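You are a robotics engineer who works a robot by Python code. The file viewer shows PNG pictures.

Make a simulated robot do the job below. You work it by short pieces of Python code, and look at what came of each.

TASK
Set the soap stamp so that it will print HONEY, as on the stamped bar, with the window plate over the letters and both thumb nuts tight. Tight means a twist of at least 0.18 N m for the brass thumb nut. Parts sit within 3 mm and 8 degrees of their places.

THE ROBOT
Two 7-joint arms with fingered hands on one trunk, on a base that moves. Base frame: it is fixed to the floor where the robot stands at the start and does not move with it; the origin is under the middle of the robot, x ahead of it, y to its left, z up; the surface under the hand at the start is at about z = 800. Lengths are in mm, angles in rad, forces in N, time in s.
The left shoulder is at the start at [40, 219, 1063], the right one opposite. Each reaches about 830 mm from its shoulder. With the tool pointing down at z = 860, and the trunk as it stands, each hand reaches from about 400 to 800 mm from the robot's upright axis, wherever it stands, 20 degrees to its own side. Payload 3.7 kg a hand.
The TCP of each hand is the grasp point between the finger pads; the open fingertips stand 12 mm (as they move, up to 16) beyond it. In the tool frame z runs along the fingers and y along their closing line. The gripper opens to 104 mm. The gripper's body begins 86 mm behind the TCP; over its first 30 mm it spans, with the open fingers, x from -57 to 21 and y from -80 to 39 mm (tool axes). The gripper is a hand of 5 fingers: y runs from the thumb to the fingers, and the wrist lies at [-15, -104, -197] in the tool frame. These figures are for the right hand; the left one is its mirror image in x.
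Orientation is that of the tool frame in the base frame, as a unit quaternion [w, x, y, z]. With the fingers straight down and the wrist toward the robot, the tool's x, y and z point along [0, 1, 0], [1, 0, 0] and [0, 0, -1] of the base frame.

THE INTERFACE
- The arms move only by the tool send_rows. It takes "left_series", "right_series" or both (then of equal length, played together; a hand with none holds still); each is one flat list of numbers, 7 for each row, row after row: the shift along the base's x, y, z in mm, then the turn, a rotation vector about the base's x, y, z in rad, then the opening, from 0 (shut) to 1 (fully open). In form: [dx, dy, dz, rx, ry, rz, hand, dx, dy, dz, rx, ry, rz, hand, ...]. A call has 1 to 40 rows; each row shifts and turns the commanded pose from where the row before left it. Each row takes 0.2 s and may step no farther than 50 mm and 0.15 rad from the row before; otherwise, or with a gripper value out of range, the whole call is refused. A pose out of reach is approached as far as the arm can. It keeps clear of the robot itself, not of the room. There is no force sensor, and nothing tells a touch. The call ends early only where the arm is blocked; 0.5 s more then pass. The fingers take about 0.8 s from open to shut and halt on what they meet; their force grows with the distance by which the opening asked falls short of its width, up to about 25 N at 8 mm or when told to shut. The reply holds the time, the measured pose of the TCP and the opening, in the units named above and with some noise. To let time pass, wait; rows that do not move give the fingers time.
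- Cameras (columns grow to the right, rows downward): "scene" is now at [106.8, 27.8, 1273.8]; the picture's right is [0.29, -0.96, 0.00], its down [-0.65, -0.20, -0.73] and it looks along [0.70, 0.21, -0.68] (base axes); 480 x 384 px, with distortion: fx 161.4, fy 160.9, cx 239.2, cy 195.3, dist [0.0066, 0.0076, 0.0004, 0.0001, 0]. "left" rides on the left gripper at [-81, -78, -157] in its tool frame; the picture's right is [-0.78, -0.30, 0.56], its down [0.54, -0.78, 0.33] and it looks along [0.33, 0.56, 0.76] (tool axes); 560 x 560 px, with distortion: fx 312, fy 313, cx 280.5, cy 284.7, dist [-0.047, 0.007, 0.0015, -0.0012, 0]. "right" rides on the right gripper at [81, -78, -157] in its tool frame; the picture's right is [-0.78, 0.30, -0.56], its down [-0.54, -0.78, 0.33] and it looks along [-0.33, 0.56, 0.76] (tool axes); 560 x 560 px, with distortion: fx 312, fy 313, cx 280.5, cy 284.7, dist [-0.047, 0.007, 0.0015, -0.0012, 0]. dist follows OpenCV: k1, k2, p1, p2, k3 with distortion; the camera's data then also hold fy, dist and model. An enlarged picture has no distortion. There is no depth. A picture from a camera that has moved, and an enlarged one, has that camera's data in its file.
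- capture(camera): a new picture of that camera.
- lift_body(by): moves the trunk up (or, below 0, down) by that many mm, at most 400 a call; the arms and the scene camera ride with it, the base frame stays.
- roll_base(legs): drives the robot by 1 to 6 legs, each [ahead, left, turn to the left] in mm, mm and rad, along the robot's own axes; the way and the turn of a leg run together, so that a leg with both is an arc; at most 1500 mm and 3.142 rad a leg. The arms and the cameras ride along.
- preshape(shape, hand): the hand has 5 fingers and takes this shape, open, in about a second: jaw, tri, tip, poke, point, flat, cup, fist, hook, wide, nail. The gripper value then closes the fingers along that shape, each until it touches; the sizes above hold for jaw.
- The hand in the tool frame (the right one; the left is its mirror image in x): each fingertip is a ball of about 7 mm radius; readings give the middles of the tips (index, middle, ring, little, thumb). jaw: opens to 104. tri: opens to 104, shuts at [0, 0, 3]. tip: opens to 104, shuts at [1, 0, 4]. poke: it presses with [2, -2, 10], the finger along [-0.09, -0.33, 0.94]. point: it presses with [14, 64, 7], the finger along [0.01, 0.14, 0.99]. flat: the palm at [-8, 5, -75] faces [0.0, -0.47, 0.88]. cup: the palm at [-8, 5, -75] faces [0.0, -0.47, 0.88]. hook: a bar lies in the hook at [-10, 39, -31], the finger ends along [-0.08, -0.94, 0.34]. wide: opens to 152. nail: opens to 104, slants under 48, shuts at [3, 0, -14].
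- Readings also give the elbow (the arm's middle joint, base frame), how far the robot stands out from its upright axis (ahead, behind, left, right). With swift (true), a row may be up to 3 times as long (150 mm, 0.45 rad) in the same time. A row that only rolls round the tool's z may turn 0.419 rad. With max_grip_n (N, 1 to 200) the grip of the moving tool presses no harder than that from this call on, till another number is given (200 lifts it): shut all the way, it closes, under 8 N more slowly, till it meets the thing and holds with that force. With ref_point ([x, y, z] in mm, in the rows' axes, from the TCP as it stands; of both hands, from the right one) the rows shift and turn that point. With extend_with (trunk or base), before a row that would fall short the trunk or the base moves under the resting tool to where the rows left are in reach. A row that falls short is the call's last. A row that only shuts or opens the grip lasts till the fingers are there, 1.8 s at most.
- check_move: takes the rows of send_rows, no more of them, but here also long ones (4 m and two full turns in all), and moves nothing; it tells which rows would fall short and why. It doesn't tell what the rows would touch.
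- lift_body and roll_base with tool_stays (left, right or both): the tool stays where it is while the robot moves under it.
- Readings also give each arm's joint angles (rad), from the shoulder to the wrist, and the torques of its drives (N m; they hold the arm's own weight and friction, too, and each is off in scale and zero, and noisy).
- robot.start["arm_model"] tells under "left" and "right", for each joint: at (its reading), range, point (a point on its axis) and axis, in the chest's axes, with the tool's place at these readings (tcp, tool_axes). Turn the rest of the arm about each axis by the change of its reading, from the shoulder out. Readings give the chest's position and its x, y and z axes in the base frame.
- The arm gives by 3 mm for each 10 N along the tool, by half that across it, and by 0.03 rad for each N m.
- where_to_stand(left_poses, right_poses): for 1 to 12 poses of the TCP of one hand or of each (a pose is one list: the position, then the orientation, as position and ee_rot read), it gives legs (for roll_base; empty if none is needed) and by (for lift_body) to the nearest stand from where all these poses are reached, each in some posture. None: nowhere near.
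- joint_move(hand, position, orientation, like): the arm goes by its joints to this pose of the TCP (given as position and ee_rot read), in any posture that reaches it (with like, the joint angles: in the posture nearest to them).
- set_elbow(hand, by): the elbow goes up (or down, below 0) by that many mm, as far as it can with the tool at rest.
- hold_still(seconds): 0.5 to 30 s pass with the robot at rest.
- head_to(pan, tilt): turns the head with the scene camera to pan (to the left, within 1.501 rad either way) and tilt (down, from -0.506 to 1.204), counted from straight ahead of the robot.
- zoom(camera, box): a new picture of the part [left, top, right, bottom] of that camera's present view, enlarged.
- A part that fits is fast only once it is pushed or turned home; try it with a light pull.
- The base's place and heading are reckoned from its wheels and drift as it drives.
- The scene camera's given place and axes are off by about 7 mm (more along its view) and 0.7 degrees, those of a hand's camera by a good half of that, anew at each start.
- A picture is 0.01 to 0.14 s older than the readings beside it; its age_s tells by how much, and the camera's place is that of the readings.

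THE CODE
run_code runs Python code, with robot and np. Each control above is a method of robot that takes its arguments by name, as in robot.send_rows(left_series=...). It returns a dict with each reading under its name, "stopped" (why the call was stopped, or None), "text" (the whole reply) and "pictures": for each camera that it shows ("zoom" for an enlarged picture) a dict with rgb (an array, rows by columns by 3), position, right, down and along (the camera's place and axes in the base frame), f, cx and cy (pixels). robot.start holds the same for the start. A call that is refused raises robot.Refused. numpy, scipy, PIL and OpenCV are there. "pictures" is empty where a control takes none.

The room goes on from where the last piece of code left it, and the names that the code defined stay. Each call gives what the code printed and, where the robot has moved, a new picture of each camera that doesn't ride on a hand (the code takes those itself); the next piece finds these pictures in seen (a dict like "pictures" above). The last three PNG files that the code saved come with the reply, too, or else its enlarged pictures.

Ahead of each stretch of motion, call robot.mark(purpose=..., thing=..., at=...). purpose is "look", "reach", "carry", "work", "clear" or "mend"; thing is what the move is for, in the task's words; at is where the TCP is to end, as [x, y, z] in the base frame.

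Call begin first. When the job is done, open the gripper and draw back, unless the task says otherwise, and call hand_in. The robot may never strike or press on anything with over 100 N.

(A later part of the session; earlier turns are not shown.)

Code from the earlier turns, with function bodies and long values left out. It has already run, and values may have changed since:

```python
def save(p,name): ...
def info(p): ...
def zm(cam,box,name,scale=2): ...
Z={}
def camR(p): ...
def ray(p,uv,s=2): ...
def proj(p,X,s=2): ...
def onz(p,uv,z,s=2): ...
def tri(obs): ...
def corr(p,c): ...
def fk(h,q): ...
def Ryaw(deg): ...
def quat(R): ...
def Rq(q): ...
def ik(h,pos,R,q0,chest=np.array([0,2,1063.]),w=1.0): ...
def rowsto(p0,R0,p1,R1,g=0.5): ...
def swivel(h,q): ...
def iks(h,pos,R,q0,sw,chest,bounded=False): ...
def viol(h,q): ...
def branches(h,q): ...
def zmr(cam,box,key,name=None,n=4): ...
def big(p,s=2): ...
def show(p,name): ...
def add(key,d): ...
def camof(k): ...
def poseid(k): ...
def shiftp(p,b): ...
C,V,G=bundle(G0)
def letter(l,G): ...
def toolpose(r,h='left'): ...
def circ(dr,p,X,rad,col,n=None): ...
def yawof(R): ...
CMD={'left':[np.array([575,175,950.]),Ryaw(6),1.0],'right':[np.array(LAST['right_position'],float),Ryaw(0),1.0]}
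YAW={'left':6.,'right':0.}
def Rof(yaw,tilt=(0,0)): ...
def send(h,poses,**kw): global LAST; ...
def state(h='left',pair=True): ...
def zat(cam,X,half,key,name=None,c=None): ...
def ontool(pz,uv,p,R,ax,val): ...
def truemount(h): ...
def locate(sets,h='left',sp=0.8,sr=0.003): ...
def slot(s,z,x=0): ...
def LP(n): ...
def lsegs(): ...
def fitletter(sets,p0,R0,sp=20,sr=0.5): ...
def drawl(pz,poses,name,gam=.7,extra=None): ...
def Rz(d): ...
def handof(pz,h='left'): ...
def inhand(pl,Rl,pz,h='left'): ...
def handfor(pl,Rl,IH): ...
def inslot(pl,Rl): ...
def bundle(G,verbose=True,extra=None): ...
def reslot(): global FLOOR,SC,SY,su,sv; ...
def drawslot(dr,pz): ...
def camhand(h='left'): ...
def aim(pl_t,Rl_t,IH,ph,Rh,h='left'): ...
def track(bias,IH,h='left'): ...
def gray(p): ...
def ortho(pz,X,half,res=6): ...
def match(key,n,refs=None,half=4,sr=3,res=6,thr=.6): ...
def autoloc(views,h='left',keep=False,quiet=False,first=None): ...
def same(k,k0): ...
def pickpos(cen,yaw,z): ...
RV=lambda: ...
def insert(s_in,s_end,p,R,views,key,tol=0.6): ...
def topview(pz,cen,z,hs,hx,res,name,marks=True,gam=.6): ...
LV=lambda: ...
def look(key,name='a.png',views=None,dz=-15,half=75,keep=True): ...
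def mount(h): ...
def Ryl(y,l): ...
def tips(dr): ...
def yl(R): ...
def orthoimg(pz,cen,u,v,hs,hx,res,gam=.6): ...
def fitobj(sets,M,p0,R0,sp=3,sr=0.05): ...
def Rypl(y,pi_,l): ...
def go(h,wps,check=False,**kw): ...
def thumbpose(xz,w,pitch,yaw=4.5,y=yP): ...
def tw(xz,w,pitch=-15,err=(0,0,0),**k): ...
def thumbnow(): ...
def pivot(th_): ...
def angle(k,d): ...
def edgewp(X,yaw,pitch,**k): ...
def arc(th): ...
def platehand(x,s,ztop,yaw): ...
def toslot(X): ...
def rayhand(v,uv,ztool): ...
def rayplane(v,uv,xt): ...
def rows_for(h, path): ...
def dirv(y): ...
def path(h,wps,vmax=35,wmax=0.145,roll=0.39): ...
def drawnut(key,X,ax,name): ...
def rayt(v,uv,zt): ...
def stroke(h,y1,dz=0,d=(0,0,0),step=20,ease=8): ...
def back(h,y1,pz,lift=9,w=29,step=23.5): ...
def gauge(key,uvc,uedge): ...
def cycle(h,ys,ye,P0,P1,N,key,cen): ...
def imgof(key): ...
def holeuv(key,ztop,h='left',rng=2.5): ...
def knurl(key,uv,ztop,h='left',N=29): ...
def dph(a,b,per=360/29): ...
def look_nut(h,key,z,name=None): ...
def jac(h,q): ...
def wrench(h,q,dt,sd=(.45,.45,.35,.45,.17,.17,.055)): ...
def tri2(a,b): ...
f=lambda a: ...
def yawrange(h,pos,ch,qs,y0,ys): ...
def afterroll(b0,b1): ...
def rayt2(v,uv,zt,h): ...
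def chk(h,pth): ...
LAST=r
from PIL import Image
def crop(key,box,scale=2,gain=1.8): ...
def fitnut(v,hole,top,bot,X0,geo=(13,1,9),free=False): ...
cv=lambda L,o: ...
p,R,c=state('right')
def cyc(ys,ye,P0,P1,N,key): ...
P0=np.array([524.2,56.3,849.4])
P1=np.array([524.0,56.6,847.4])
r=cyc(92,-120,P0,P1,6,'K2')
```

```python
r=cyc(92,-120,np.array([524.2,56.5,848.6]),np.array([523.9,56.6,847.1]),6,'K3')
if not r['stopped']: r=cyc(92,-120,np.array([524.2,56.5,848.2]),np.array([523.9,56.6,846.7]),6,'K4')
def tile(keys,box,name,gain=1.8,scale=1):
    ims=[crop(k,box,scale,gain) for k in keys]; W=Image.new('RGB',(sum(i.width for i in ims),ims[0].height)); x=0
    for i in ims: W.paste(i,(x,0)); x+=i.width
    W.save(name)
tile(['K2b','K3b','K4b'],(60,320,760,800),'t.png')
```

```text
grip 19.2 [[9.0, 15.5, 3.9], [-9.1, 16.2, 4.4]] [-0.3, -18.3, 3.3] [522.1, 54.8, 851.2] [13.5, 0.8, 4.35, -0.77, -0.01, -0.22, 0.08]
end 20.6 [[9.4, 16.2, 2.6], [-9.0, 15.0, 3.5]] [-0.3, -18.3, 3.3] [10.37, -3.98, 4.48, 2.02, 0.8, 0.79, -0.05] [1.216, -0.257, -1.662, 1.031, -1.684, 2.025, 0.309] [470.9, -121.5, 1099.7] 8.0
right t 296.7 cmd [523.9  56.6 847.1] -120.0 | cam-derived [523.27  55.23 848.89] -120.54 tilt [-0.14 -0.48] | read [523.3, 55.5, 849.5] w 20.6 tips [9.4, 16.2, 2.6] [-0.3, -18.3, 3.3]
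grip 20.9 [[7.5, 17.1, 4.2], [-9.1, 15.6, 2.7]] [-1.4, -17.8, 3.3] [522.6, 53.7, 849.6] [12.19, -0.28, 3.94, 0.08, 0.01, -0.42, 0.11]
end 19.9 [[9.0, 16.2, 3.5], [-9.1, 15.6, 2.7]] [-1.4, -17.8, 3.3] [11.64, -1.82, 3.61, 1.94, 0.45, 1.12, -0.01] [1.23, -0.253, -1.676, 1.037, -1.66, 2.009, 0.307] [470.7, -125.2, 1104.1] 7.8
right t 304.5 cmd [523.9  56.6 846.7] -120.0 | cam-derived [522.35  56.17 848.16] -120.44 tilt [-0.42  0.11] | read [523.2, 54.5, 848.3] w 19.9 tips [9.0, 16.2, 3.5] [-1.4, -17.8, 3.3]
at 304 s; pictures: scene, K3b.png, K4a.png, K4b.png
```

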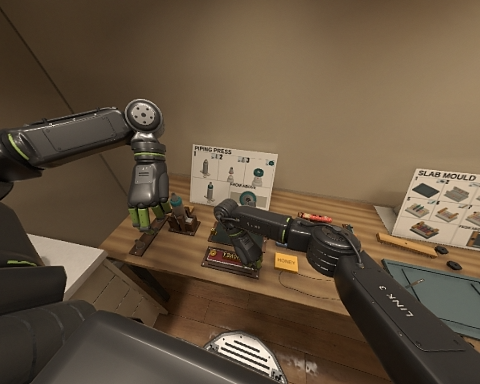

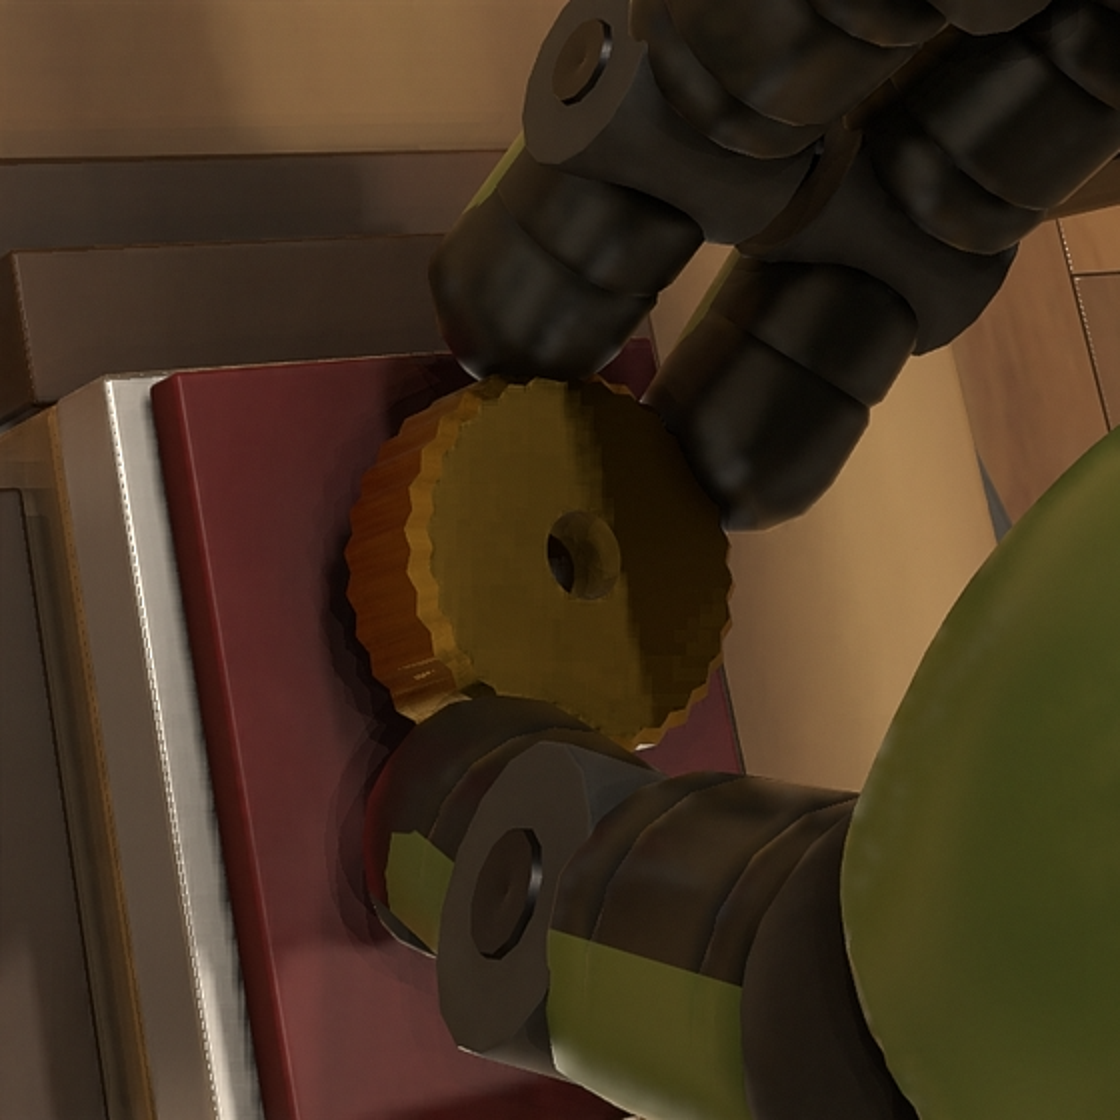

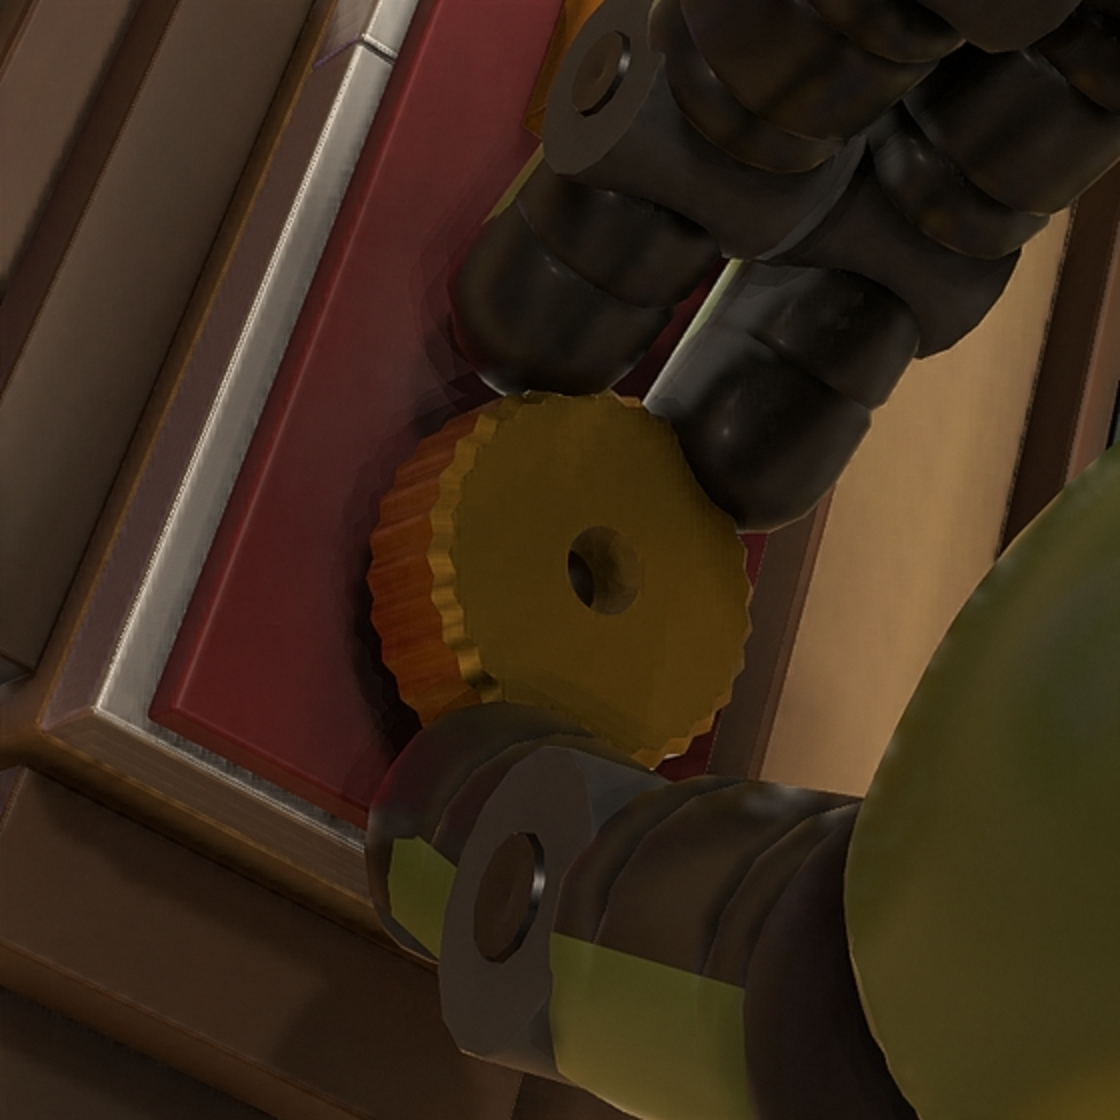

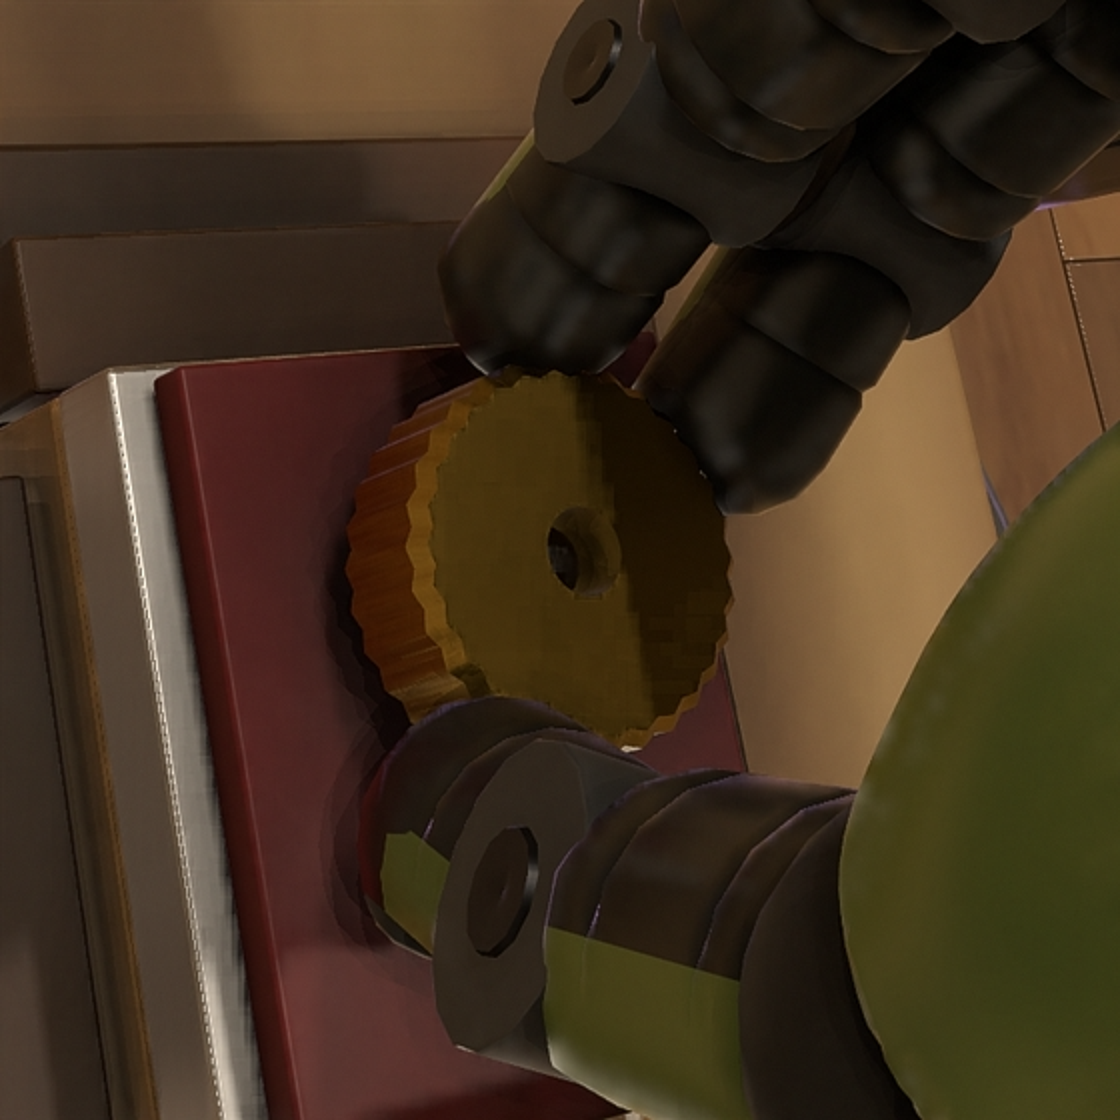

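```python
r=cyc(92,-120,np.array([524.8,56.3,848.0]),np.array([523.9,56.4,846.4]),6,'K5')
if not r['stopped']: r=cyc(92,-120,np.array([524.8,56.3,847.6]),np.array([523.9,56.4,846.0]),6,'K6')
for k in ['K2a','K2b','K3a','K3b','K4a','K4b','K5a','K5b','K6a','K6b']:
    knurl(k,None,handof(V[k],'right')[0][2]-0.7,'right')
```

```text
grip 19.1 [[9.0, 16.2, 3.5], [-8.7, 16.0, 4.0]] [-1.4, -17.8, 3.3] [523.1, 54.1, 850.1] [12.64, 0.63, 2.98, -0.18, -0.14, -0.17, 0.08]
end 19.5 [[8.6, 15.1, 3.8], [-9.0, 16.2, 3.0]] [-1.4, -17.8, 3.3] [11.54, -2.1, 4.05, 1.48, 0.13, 1.09, 0.06] [1.23, -0.253, -1.677, 1.038, -1.663, 2.009, 0.305] [471.8, -124.2, 1105.9] 7.5
right t 312.0 cmd [523.9  56.4 846.4] -120.0 | cam-derived [522.99  54.13 849.49] -120.19 tilt [-0.12 -0.12] | read [523.0, 53.8, 848.3] w 19.5 tips [8.6, 15.1, 3.8] [-1.4, -17.8, 3.3]
grip 18.3 [[8.6, 15.1, 3.8], [-9.1, 16.3, 4.6]] [0.2, -19.5, 3.2] [523.3, 56.1, 850.5] [13.07, 0.75, 3.07, -0.28, -0.11, -0.27, 0.07]
end 18.5 [[8.8, 14.2, 3.7], [-8.6, 14.7, 3.1]] [0.2, -19.5, 3.2] [10.79, -2.67, 4.75, 2.09, 0.58, 0.32, -0.04] [1.243, -0.257, -1.7, 1.033, -1.637, 1.997, 0.305] [471.8, -124.1, 1110.1] 7.6
right t 319.6 cmd [523.9  56.4 846. ] -120.0 | cam-derived [523.1   53.86 847.91] -120.19 tilt [-0.26 -0.23] | read [523.0, 55.5, 848.8] w 18.5 tips [8.8, 14.2, 3.7] [0.2, -19.5, 3.2]
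K2a uv [585. 568.] amp 2.0 phase world 9.5 hand 4.4 yaw 92.0
K2b uv [582. 554.] amp 1.2 phase world 9.8 hand 6.2 yaw -120.5
K3a uv [590. 540.] amp 2.0 phase world 2.5 hand 9.8 yaw 92.1
K3b uv [584. 555.] amp 1.3 phase world 1.6 hand 10.4 yaw -120.5
K4a uv [604. 569.] amp 1.7 phase world 6.7 hand 1.3 yaw 92.3
K4b uv [585. 551.] amp 1.4 phase world 7.8 hand 4.2 yaw -120.4
K5a uv [590. 557.] amp 1.4 phase world 0.7 hand 7.9 yaw 92.1
K5b uv [590. 559.] amp 1.4 phase world 2.2 hand 10.7 yaw -120.2
K6a uv [587. 537.] amp 1.2 phase world 7.6 hand 2.2 yaw 92.3
K6b uv [584. 563.] amp 1.1 phase world 9.8 hand 5.9 yaw -120.2
at 320 s; pictures: scene, K5b.png, K6a.png, K6b.png
```

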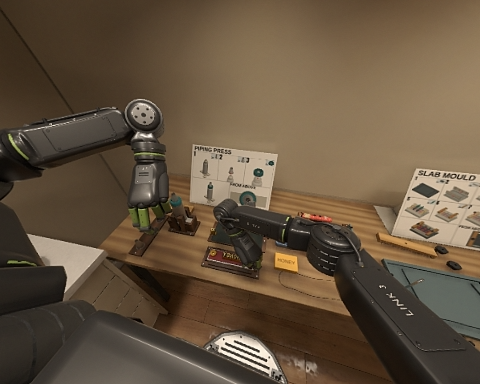

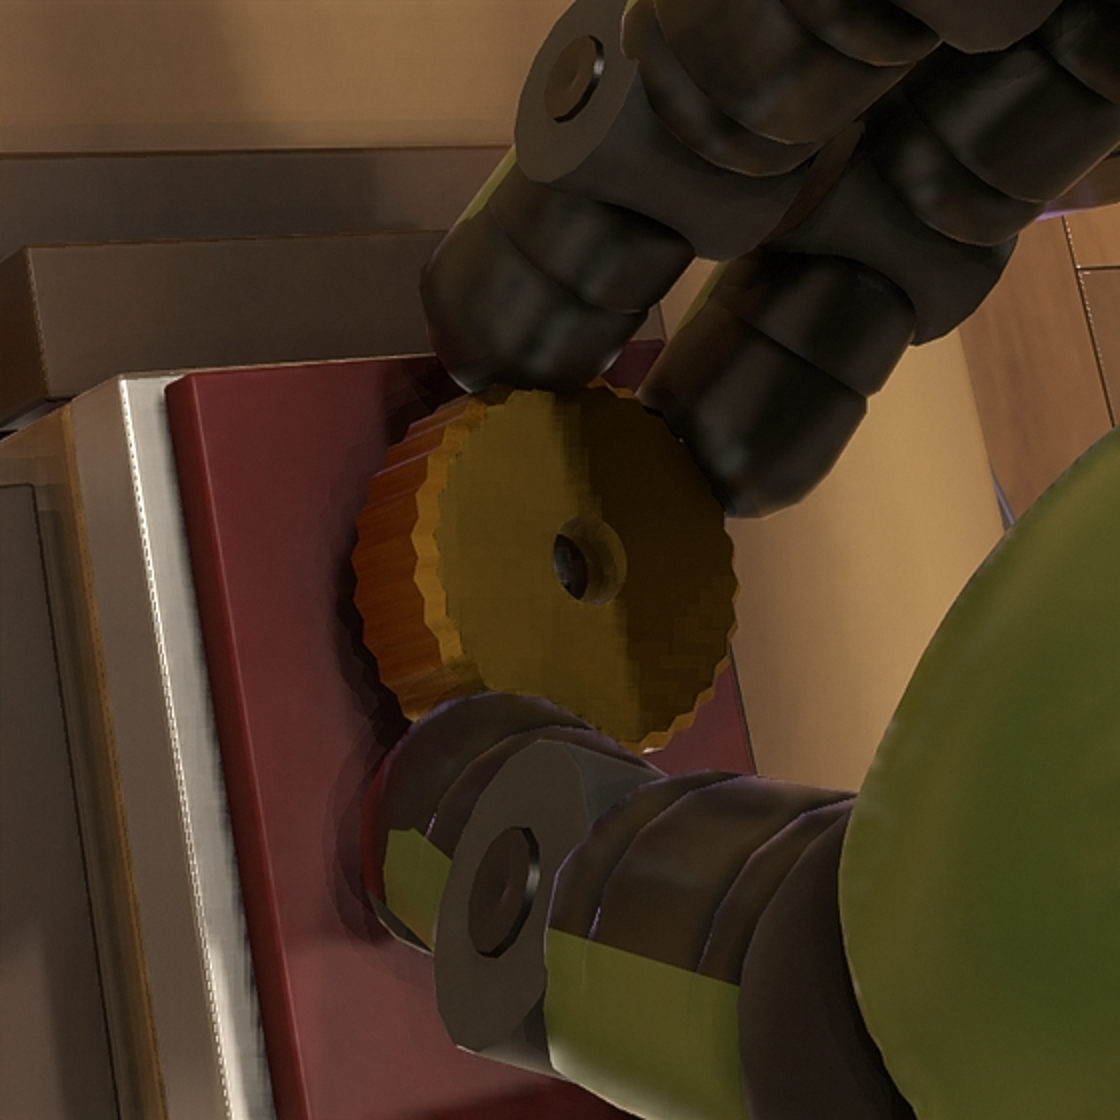

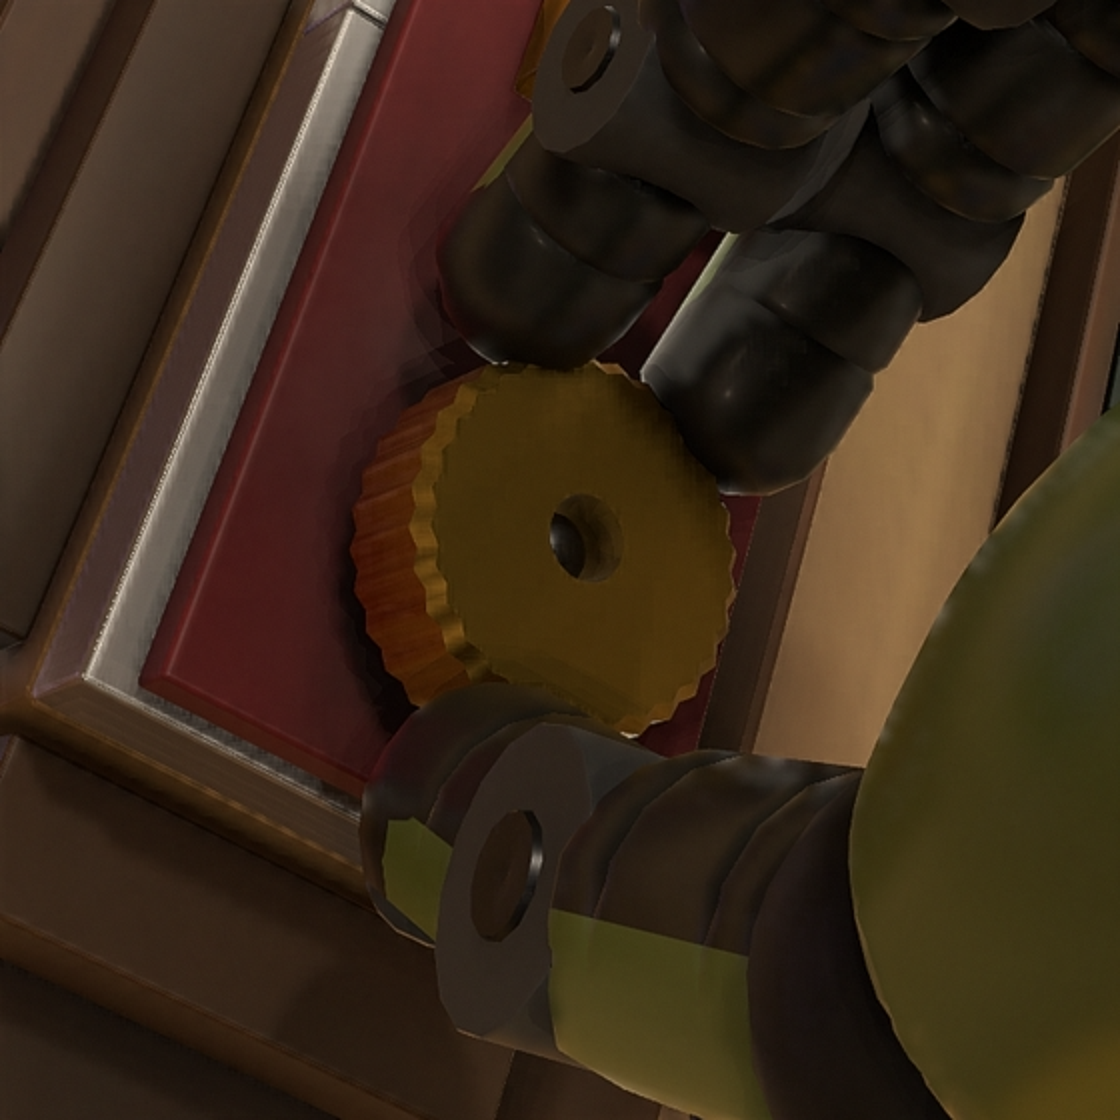

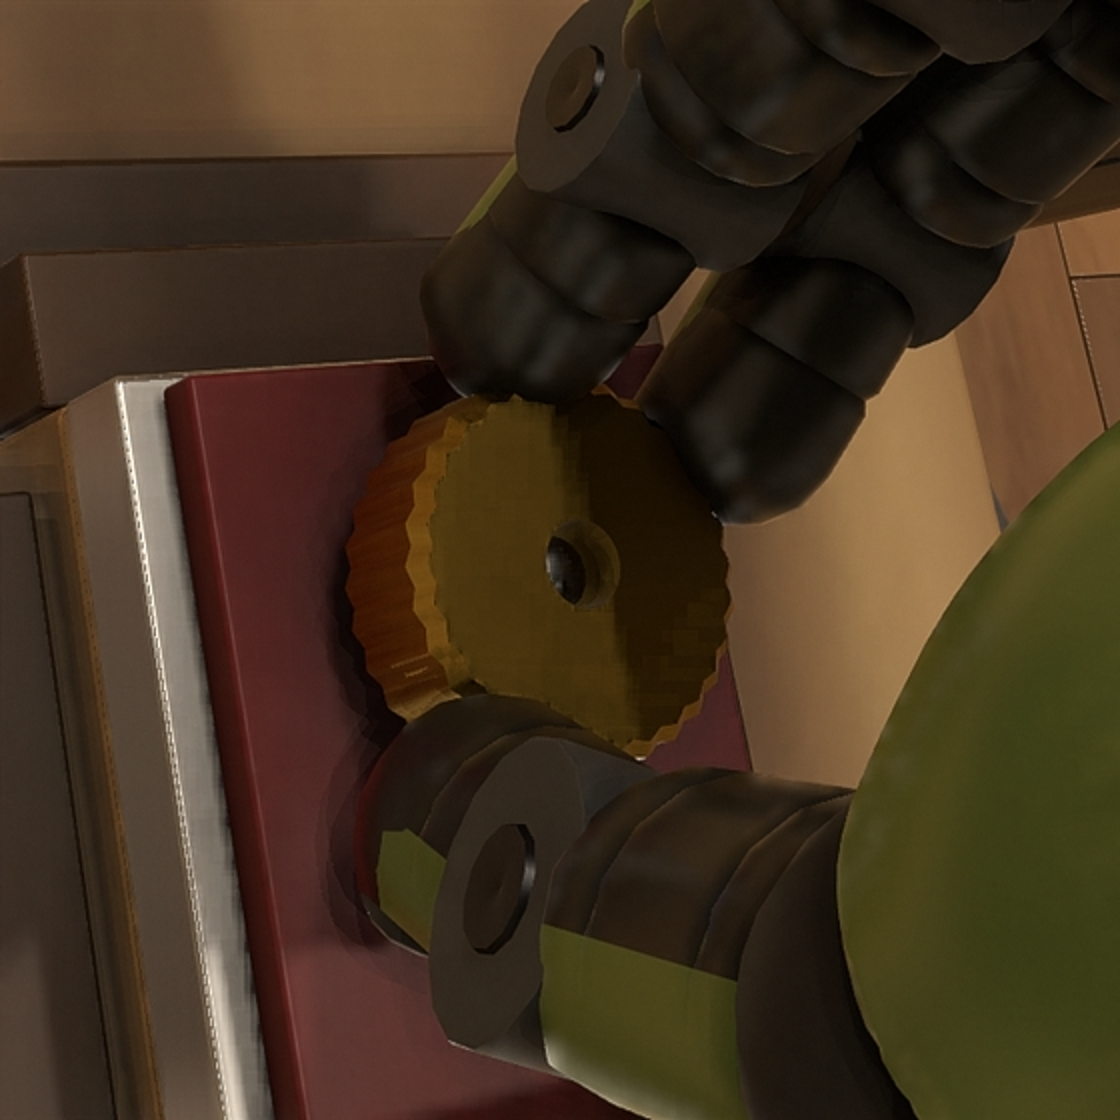

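```python
r=cyc(92,-120,np.array([524.6,56.6,847.1]),np.array([523.9,56.4,845.7]),6,'K7')
for k in ['K7a','K7b']:
    knurl(k,None,handof(V[k],'right')[0][2]-0.7,'right')
print([k for k in V if Z.get(k,{}).get('cam')=='left'][-25:])
```

```text
grip 20.1 [[9.8, 16.4, 3.8], [-9.3, 16.0, 3.4]] [-0.2, -17.6, 2.5] [523.0, 55.5, 848.9] [13.94, 1.65, 4.18, -0.98, 0.01, -0.05, 0.05]
end 19.3 [[9.8, 16.4, 3.8], [-8.5, 12.7, 3.1]] [-0.9, -18.3, 3.1] [13.14, -0.35, 4.09, 1.49, -0.39, 1.14, 0.18] [1.227, -0.255, -1.691, 1.035, -1.653, 1.995, 0.304] [472.6, -121.9, 1109.0] 8.1
right t 327.7 cmd [523.9  56.4 845.7] -120.0 | cam-derived [520.25  56.2  847.22] -120.23 tilt [-0.45  0.13] | read [521.4, 55.5, 846.7] w 19.3 tips [9.8, 16.4, 3.8] [-0.9, -18.3, 3.1]
K7a uv [598. 569.] amp 1.1 phase world 2.9 hand 10.0 yaw 92.2
K7b uv [557. 530.] amp 1.0 phase world 7.7 hand 3.8 yaw -120.2
['L85_5', 'L85_6', 'L85_7', 'L86_0', 'L86_1', 'L86_2', 'L86_3', 'L86_4', 'L86_5', 'L86_6', 'L86_7', 'L86_8', 'L86_9', 'L86_10', 'L86_11', 'L87_0', 'L87_1', 'L87_2', 'L87_3', 'L87_4', 'L87_5', 'L87_6', 'L87_7', 'L87_8', 'L87_9']
at 328 s; pictures: scene, K7a.png, K7b.png
```

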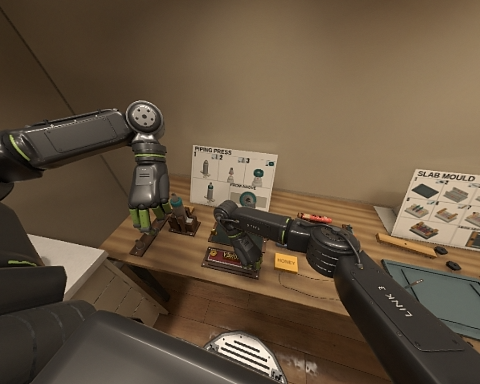

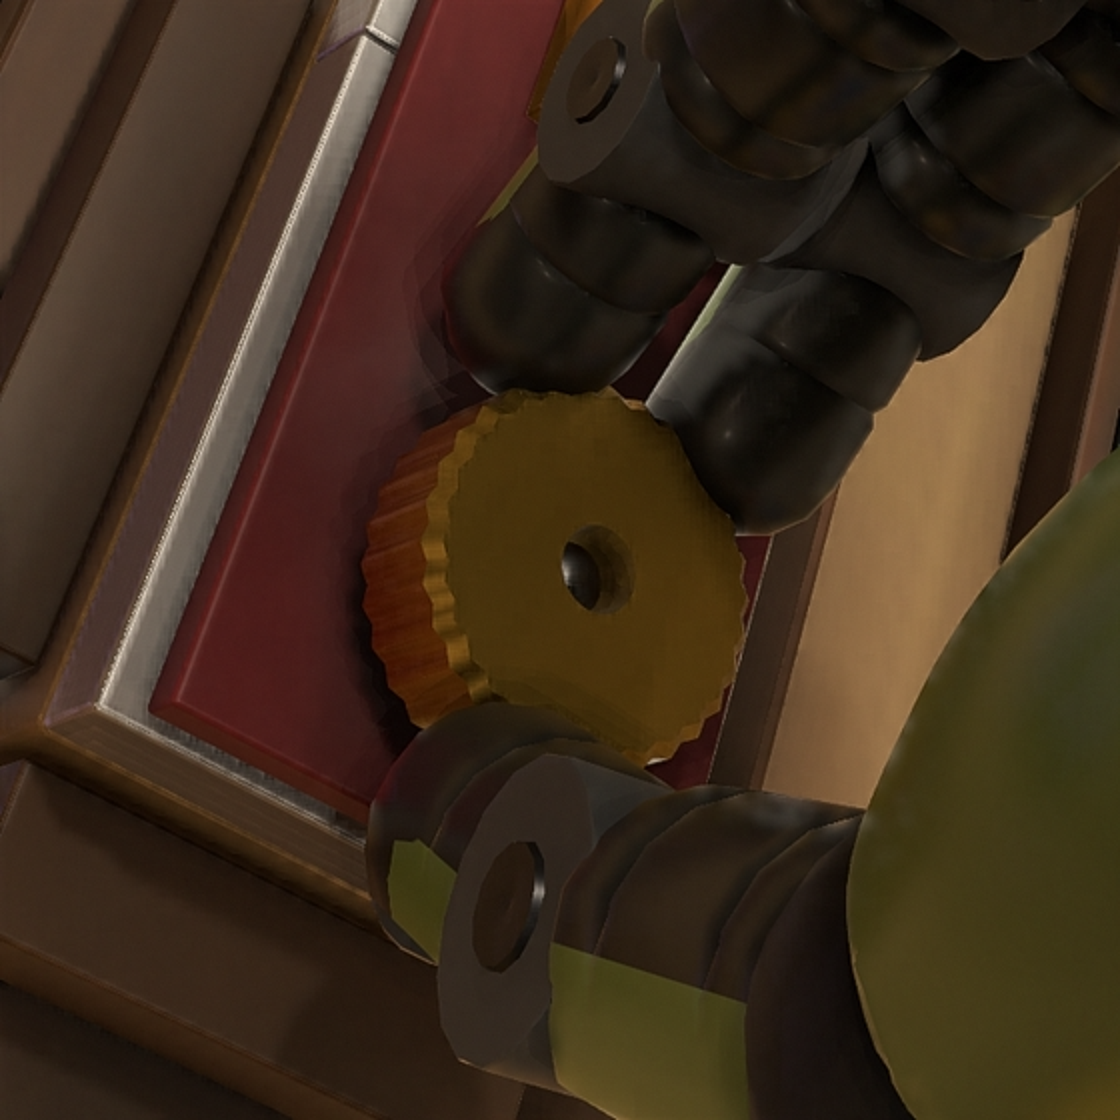

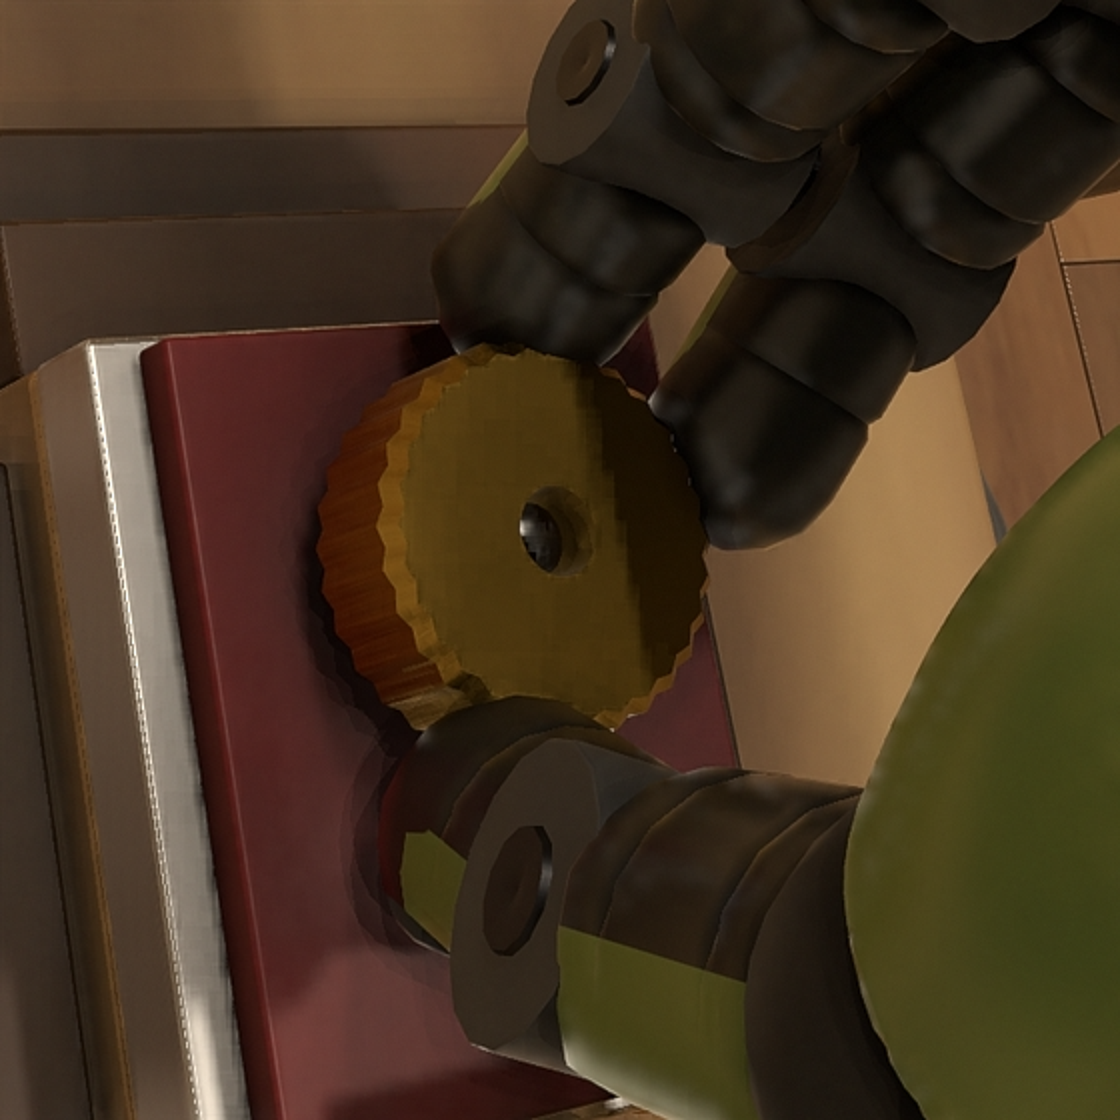

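```python
P0=np.array([524.5,56.5,846.5])
r=go('right',back('right',72,P0),max_grip_n=6)
q_un=r['right_joint torques']; print('open',q_un,r['right_position'])
zat('right',CMD['right'][0]+[-1,-1,-1],60,'K8o',None)
r=go('right',[dict(g=0,n=1)],max_grip_n=200)
print('grip',r['right_gripper_width'],r['right_fingertips'],r['right_position'],r['right_joint torques'])
zat('right',CMD['right'][0]+[-1,-1,-1],60,'K8a','K8a.png')
r=go('right',stroke('right',22,dz=-0.5,d=(-0.2,-0.1,0),step=12,ease=5)+[dict(n=1)],max_grip_n=200)
print('end',r['right_gripper_width'],r['right_fingertips'],r['right_position'],r['right_joint torques'],r['right_joint angles'])
p,R,c=state('right'); zat('right',p+[0,0,-3],60,'K8b','K8b.png',c=c)
for k in ['K8o','K8a','K8b']: knurl(k,None,handof(V[k],'right')[0][2]-0.7,'right')
```

```text
open [12.35, -0.29, 5.67, 0.87, -0.23, -0.39, 0.05] [522.2, 55.8, 848.6]
grip 19.0 [[9.4, 15.3, 3.7], [-8.8, 14.8, 2.3], [-24.7, -6.5, -57.4], [-35.9, -7.6, -63.9], [-1.3, -17.7, 3.1]] [521.8, 55.9, 848.6] [12.85, 0.65, 6.09, 0.93, -0.44, -0.42, 0.01]
end 13.2 [[10.6, 11.9, 4.0], [-8.5, 16.1, 4.2], [-25.1, -4.0, -66.4], [-37.4, -6.3, -70.3], [-4.3, -15.9, 1.2]] [523.4, 55.4, 848.4] [12.13, 1.16, 4.9, 0.93, -0.57, 1.16, 0.09] [1.316, 0.234, -1.918, 1.993, -2.649, 1.3, -1.501]
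right t 333.8 cmd [524.3  56.4 846. ] 22.0 | cam-derived [523.76  55.56 849.18] 22.12 tilt [0.21 0.12] | read [523.4, 55.4, 848.4] w 13.2 tips [10.6, 11.9, 4.0] [-4.3, -15.9, 1.2]
K8o uv [591. 582.] amp 1.4 phase world 2.5 hand 5.0 yaw 71.9
K8a uv [574. 568.] amp 1.6 phase world 2.7 hand 5.4 yaw 71.8
K8b uv [598. 547.] amp 1.5 phase world 6.7 hand 9.4 yaw 22.1
at 334 s; pictures: scene, K8a.png, K8b.png
```

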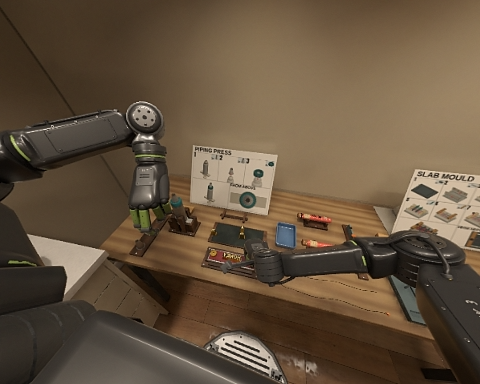

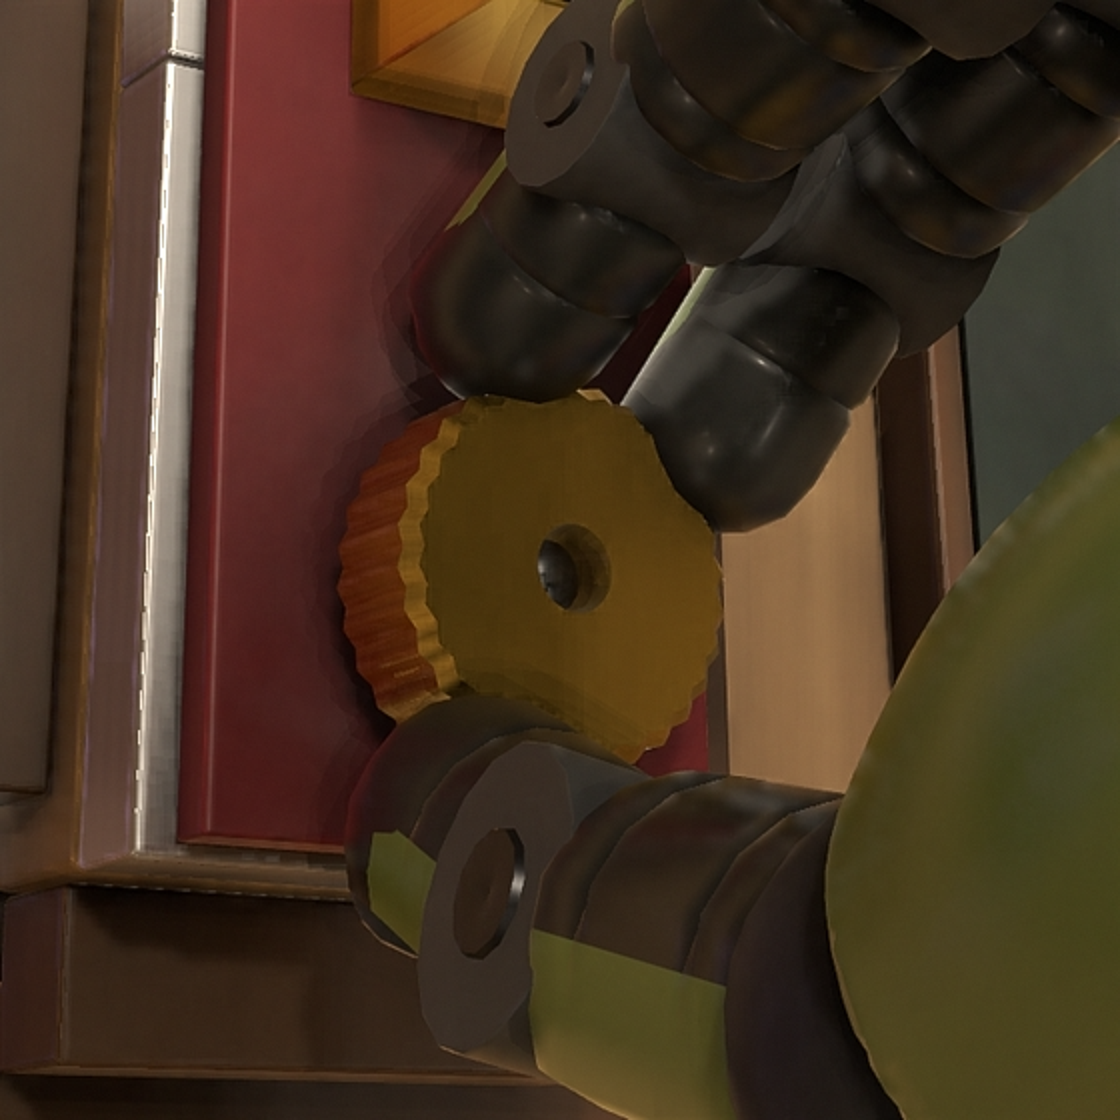

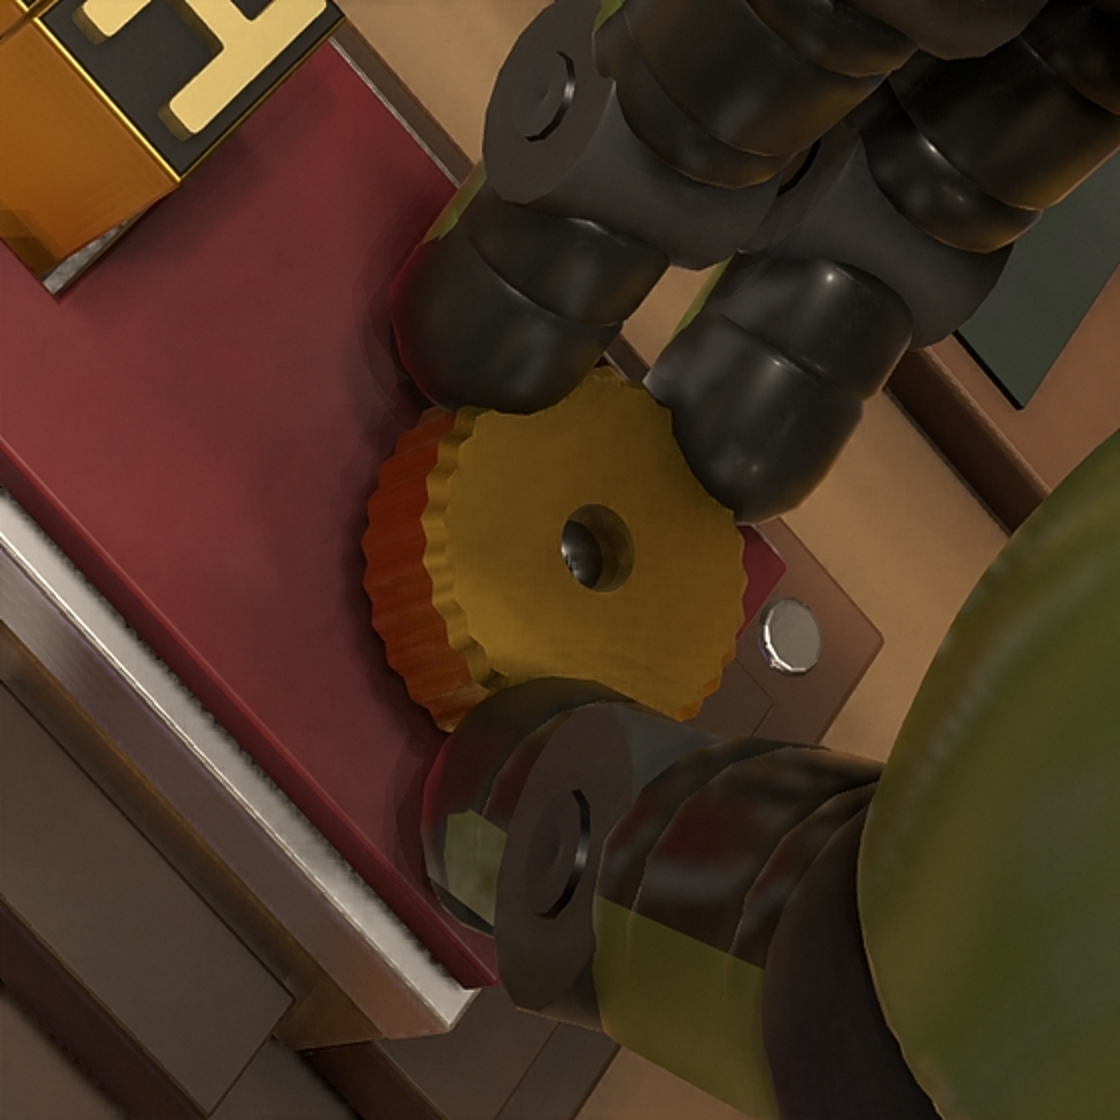

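```python
LOG=[]
prev=knurl('K8b',None,847.7+1.0,'right')
for i in range(6):
    r=go('right',[dict(yaw=YAW['right']-6,n=1)],max_grip_n=200)
    k='K9_%d'%i; zat('right',CMD['right'][0]+[-1,-1,-1],60,k,k+'.png' if i==5 else None)
    cur=knurl(k,None,handof(V[k],'right')[0][2]-0.9,'right')
    per=360/29; d=((cur[0]-prev[0])+per*0.75)%per-per*0.75; prev=cur
    print('   yaw',round(YAW['right']),'nut turned',round(d,1),'w',r['right_gripper_width'],r['right_fingertips'][0],r['right_fingertips'][1],r['right_fingertips'][4],r['right_joint torques'],r['right_position'])
    LOG.append((YAW['right'],r['right_joint angles'],r['right_joint torques']))
    if r['stopped'] or r['right_gripper_width']<7: break
```

```text
K8b uv [598. 547.] amp 1.5 phase world 6.8 hand 9.5 yaw 22.1
K9_0 uv [604. 554.] amp 1.5 phase world 5.6 hand 2.1 yaw 15.9
   yaw 16 nut turned -1.2 w 14.4 [8.6, 15.0, 4.3] [-8.8, 15.3, 3.7] [-1.3, -16.2, 3.2] [11.43, 1.09, 5.08, 1.87, -0.64, 1.06, 0.09] [523.1, 55.2, 848.6]
K9_1 uv [619. 535.] amp 1.8 phase world 11.1 hand 1.3 yaw 9.8
   yaw 10 nut turned -7.0 w 14.6 [8.6, 15.0, 4.3] [-8.8, 15.3, 3.7] [-0.2, -16.2, 2.4] [10.12, 0.0, 4.21, 1.74, -0.31, 0.67, 0.13] [523.2, 54.9, 848.5]
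K9_2 uv [608. 535.] amp 1.7 phase world 9.4 hand 5.5 yaw 4.0
   yaw 4 nut turned -1.6 w 14.8 [8.6, 15.0, 4.3] [-8.5, 15.6, 4.1] [-1.2, -16.6, 3.3] [10.21, -0.46, 4.92, 2.18, -0.36, 0.48, 0.26] [523.2, 54.9, 848.6]
K9_3 uv [607. 544.] amp 1.9 phase world 2.2 hand 3.9 yaw -1.7
   yaw -2 nut turned -7.2 w 14.8 [8.6, 15.0, 4.3] [-8.5, 15.6, 4.1] [-0.3, -17.0, 3.4] [10.14, -1.72, 4.98, 2.38, -0.11, 0.41, 0.15] [523.0, 54.7, 848.5]
K9_4 uv [613. 540.] amp 1.8 phase world 7.9 hand 3.3 yaw -7.8
   yaw -8 nut turned -6.8 w 14.8 [8.6, 15.0, 4.3] [-8.5, 15.6, 4.1] [-0.3, -17.0, 3.4] [9.6, -1.85, 4.32, 2.52, -0.19, 0.23, 0.22] [522.8, 54.7, 848.5]
K9_5 uv [591. 531.] amp 2.0 phase world 1.7 hand 3.4 yaw -14.1
   yaw -14 nut turned -6.2 w 14.8 [8.6, 15.0, 4.3] [-8.5, 15.6, 4.1] [-0.3, -17.0, 3.4] [10.35, -1.68, 5.15, 2.94, -0.02, 0.5, 0.13] [523.4, 54.6, 848.5]
at 337 s; pictures: scene, K9_5.png
```

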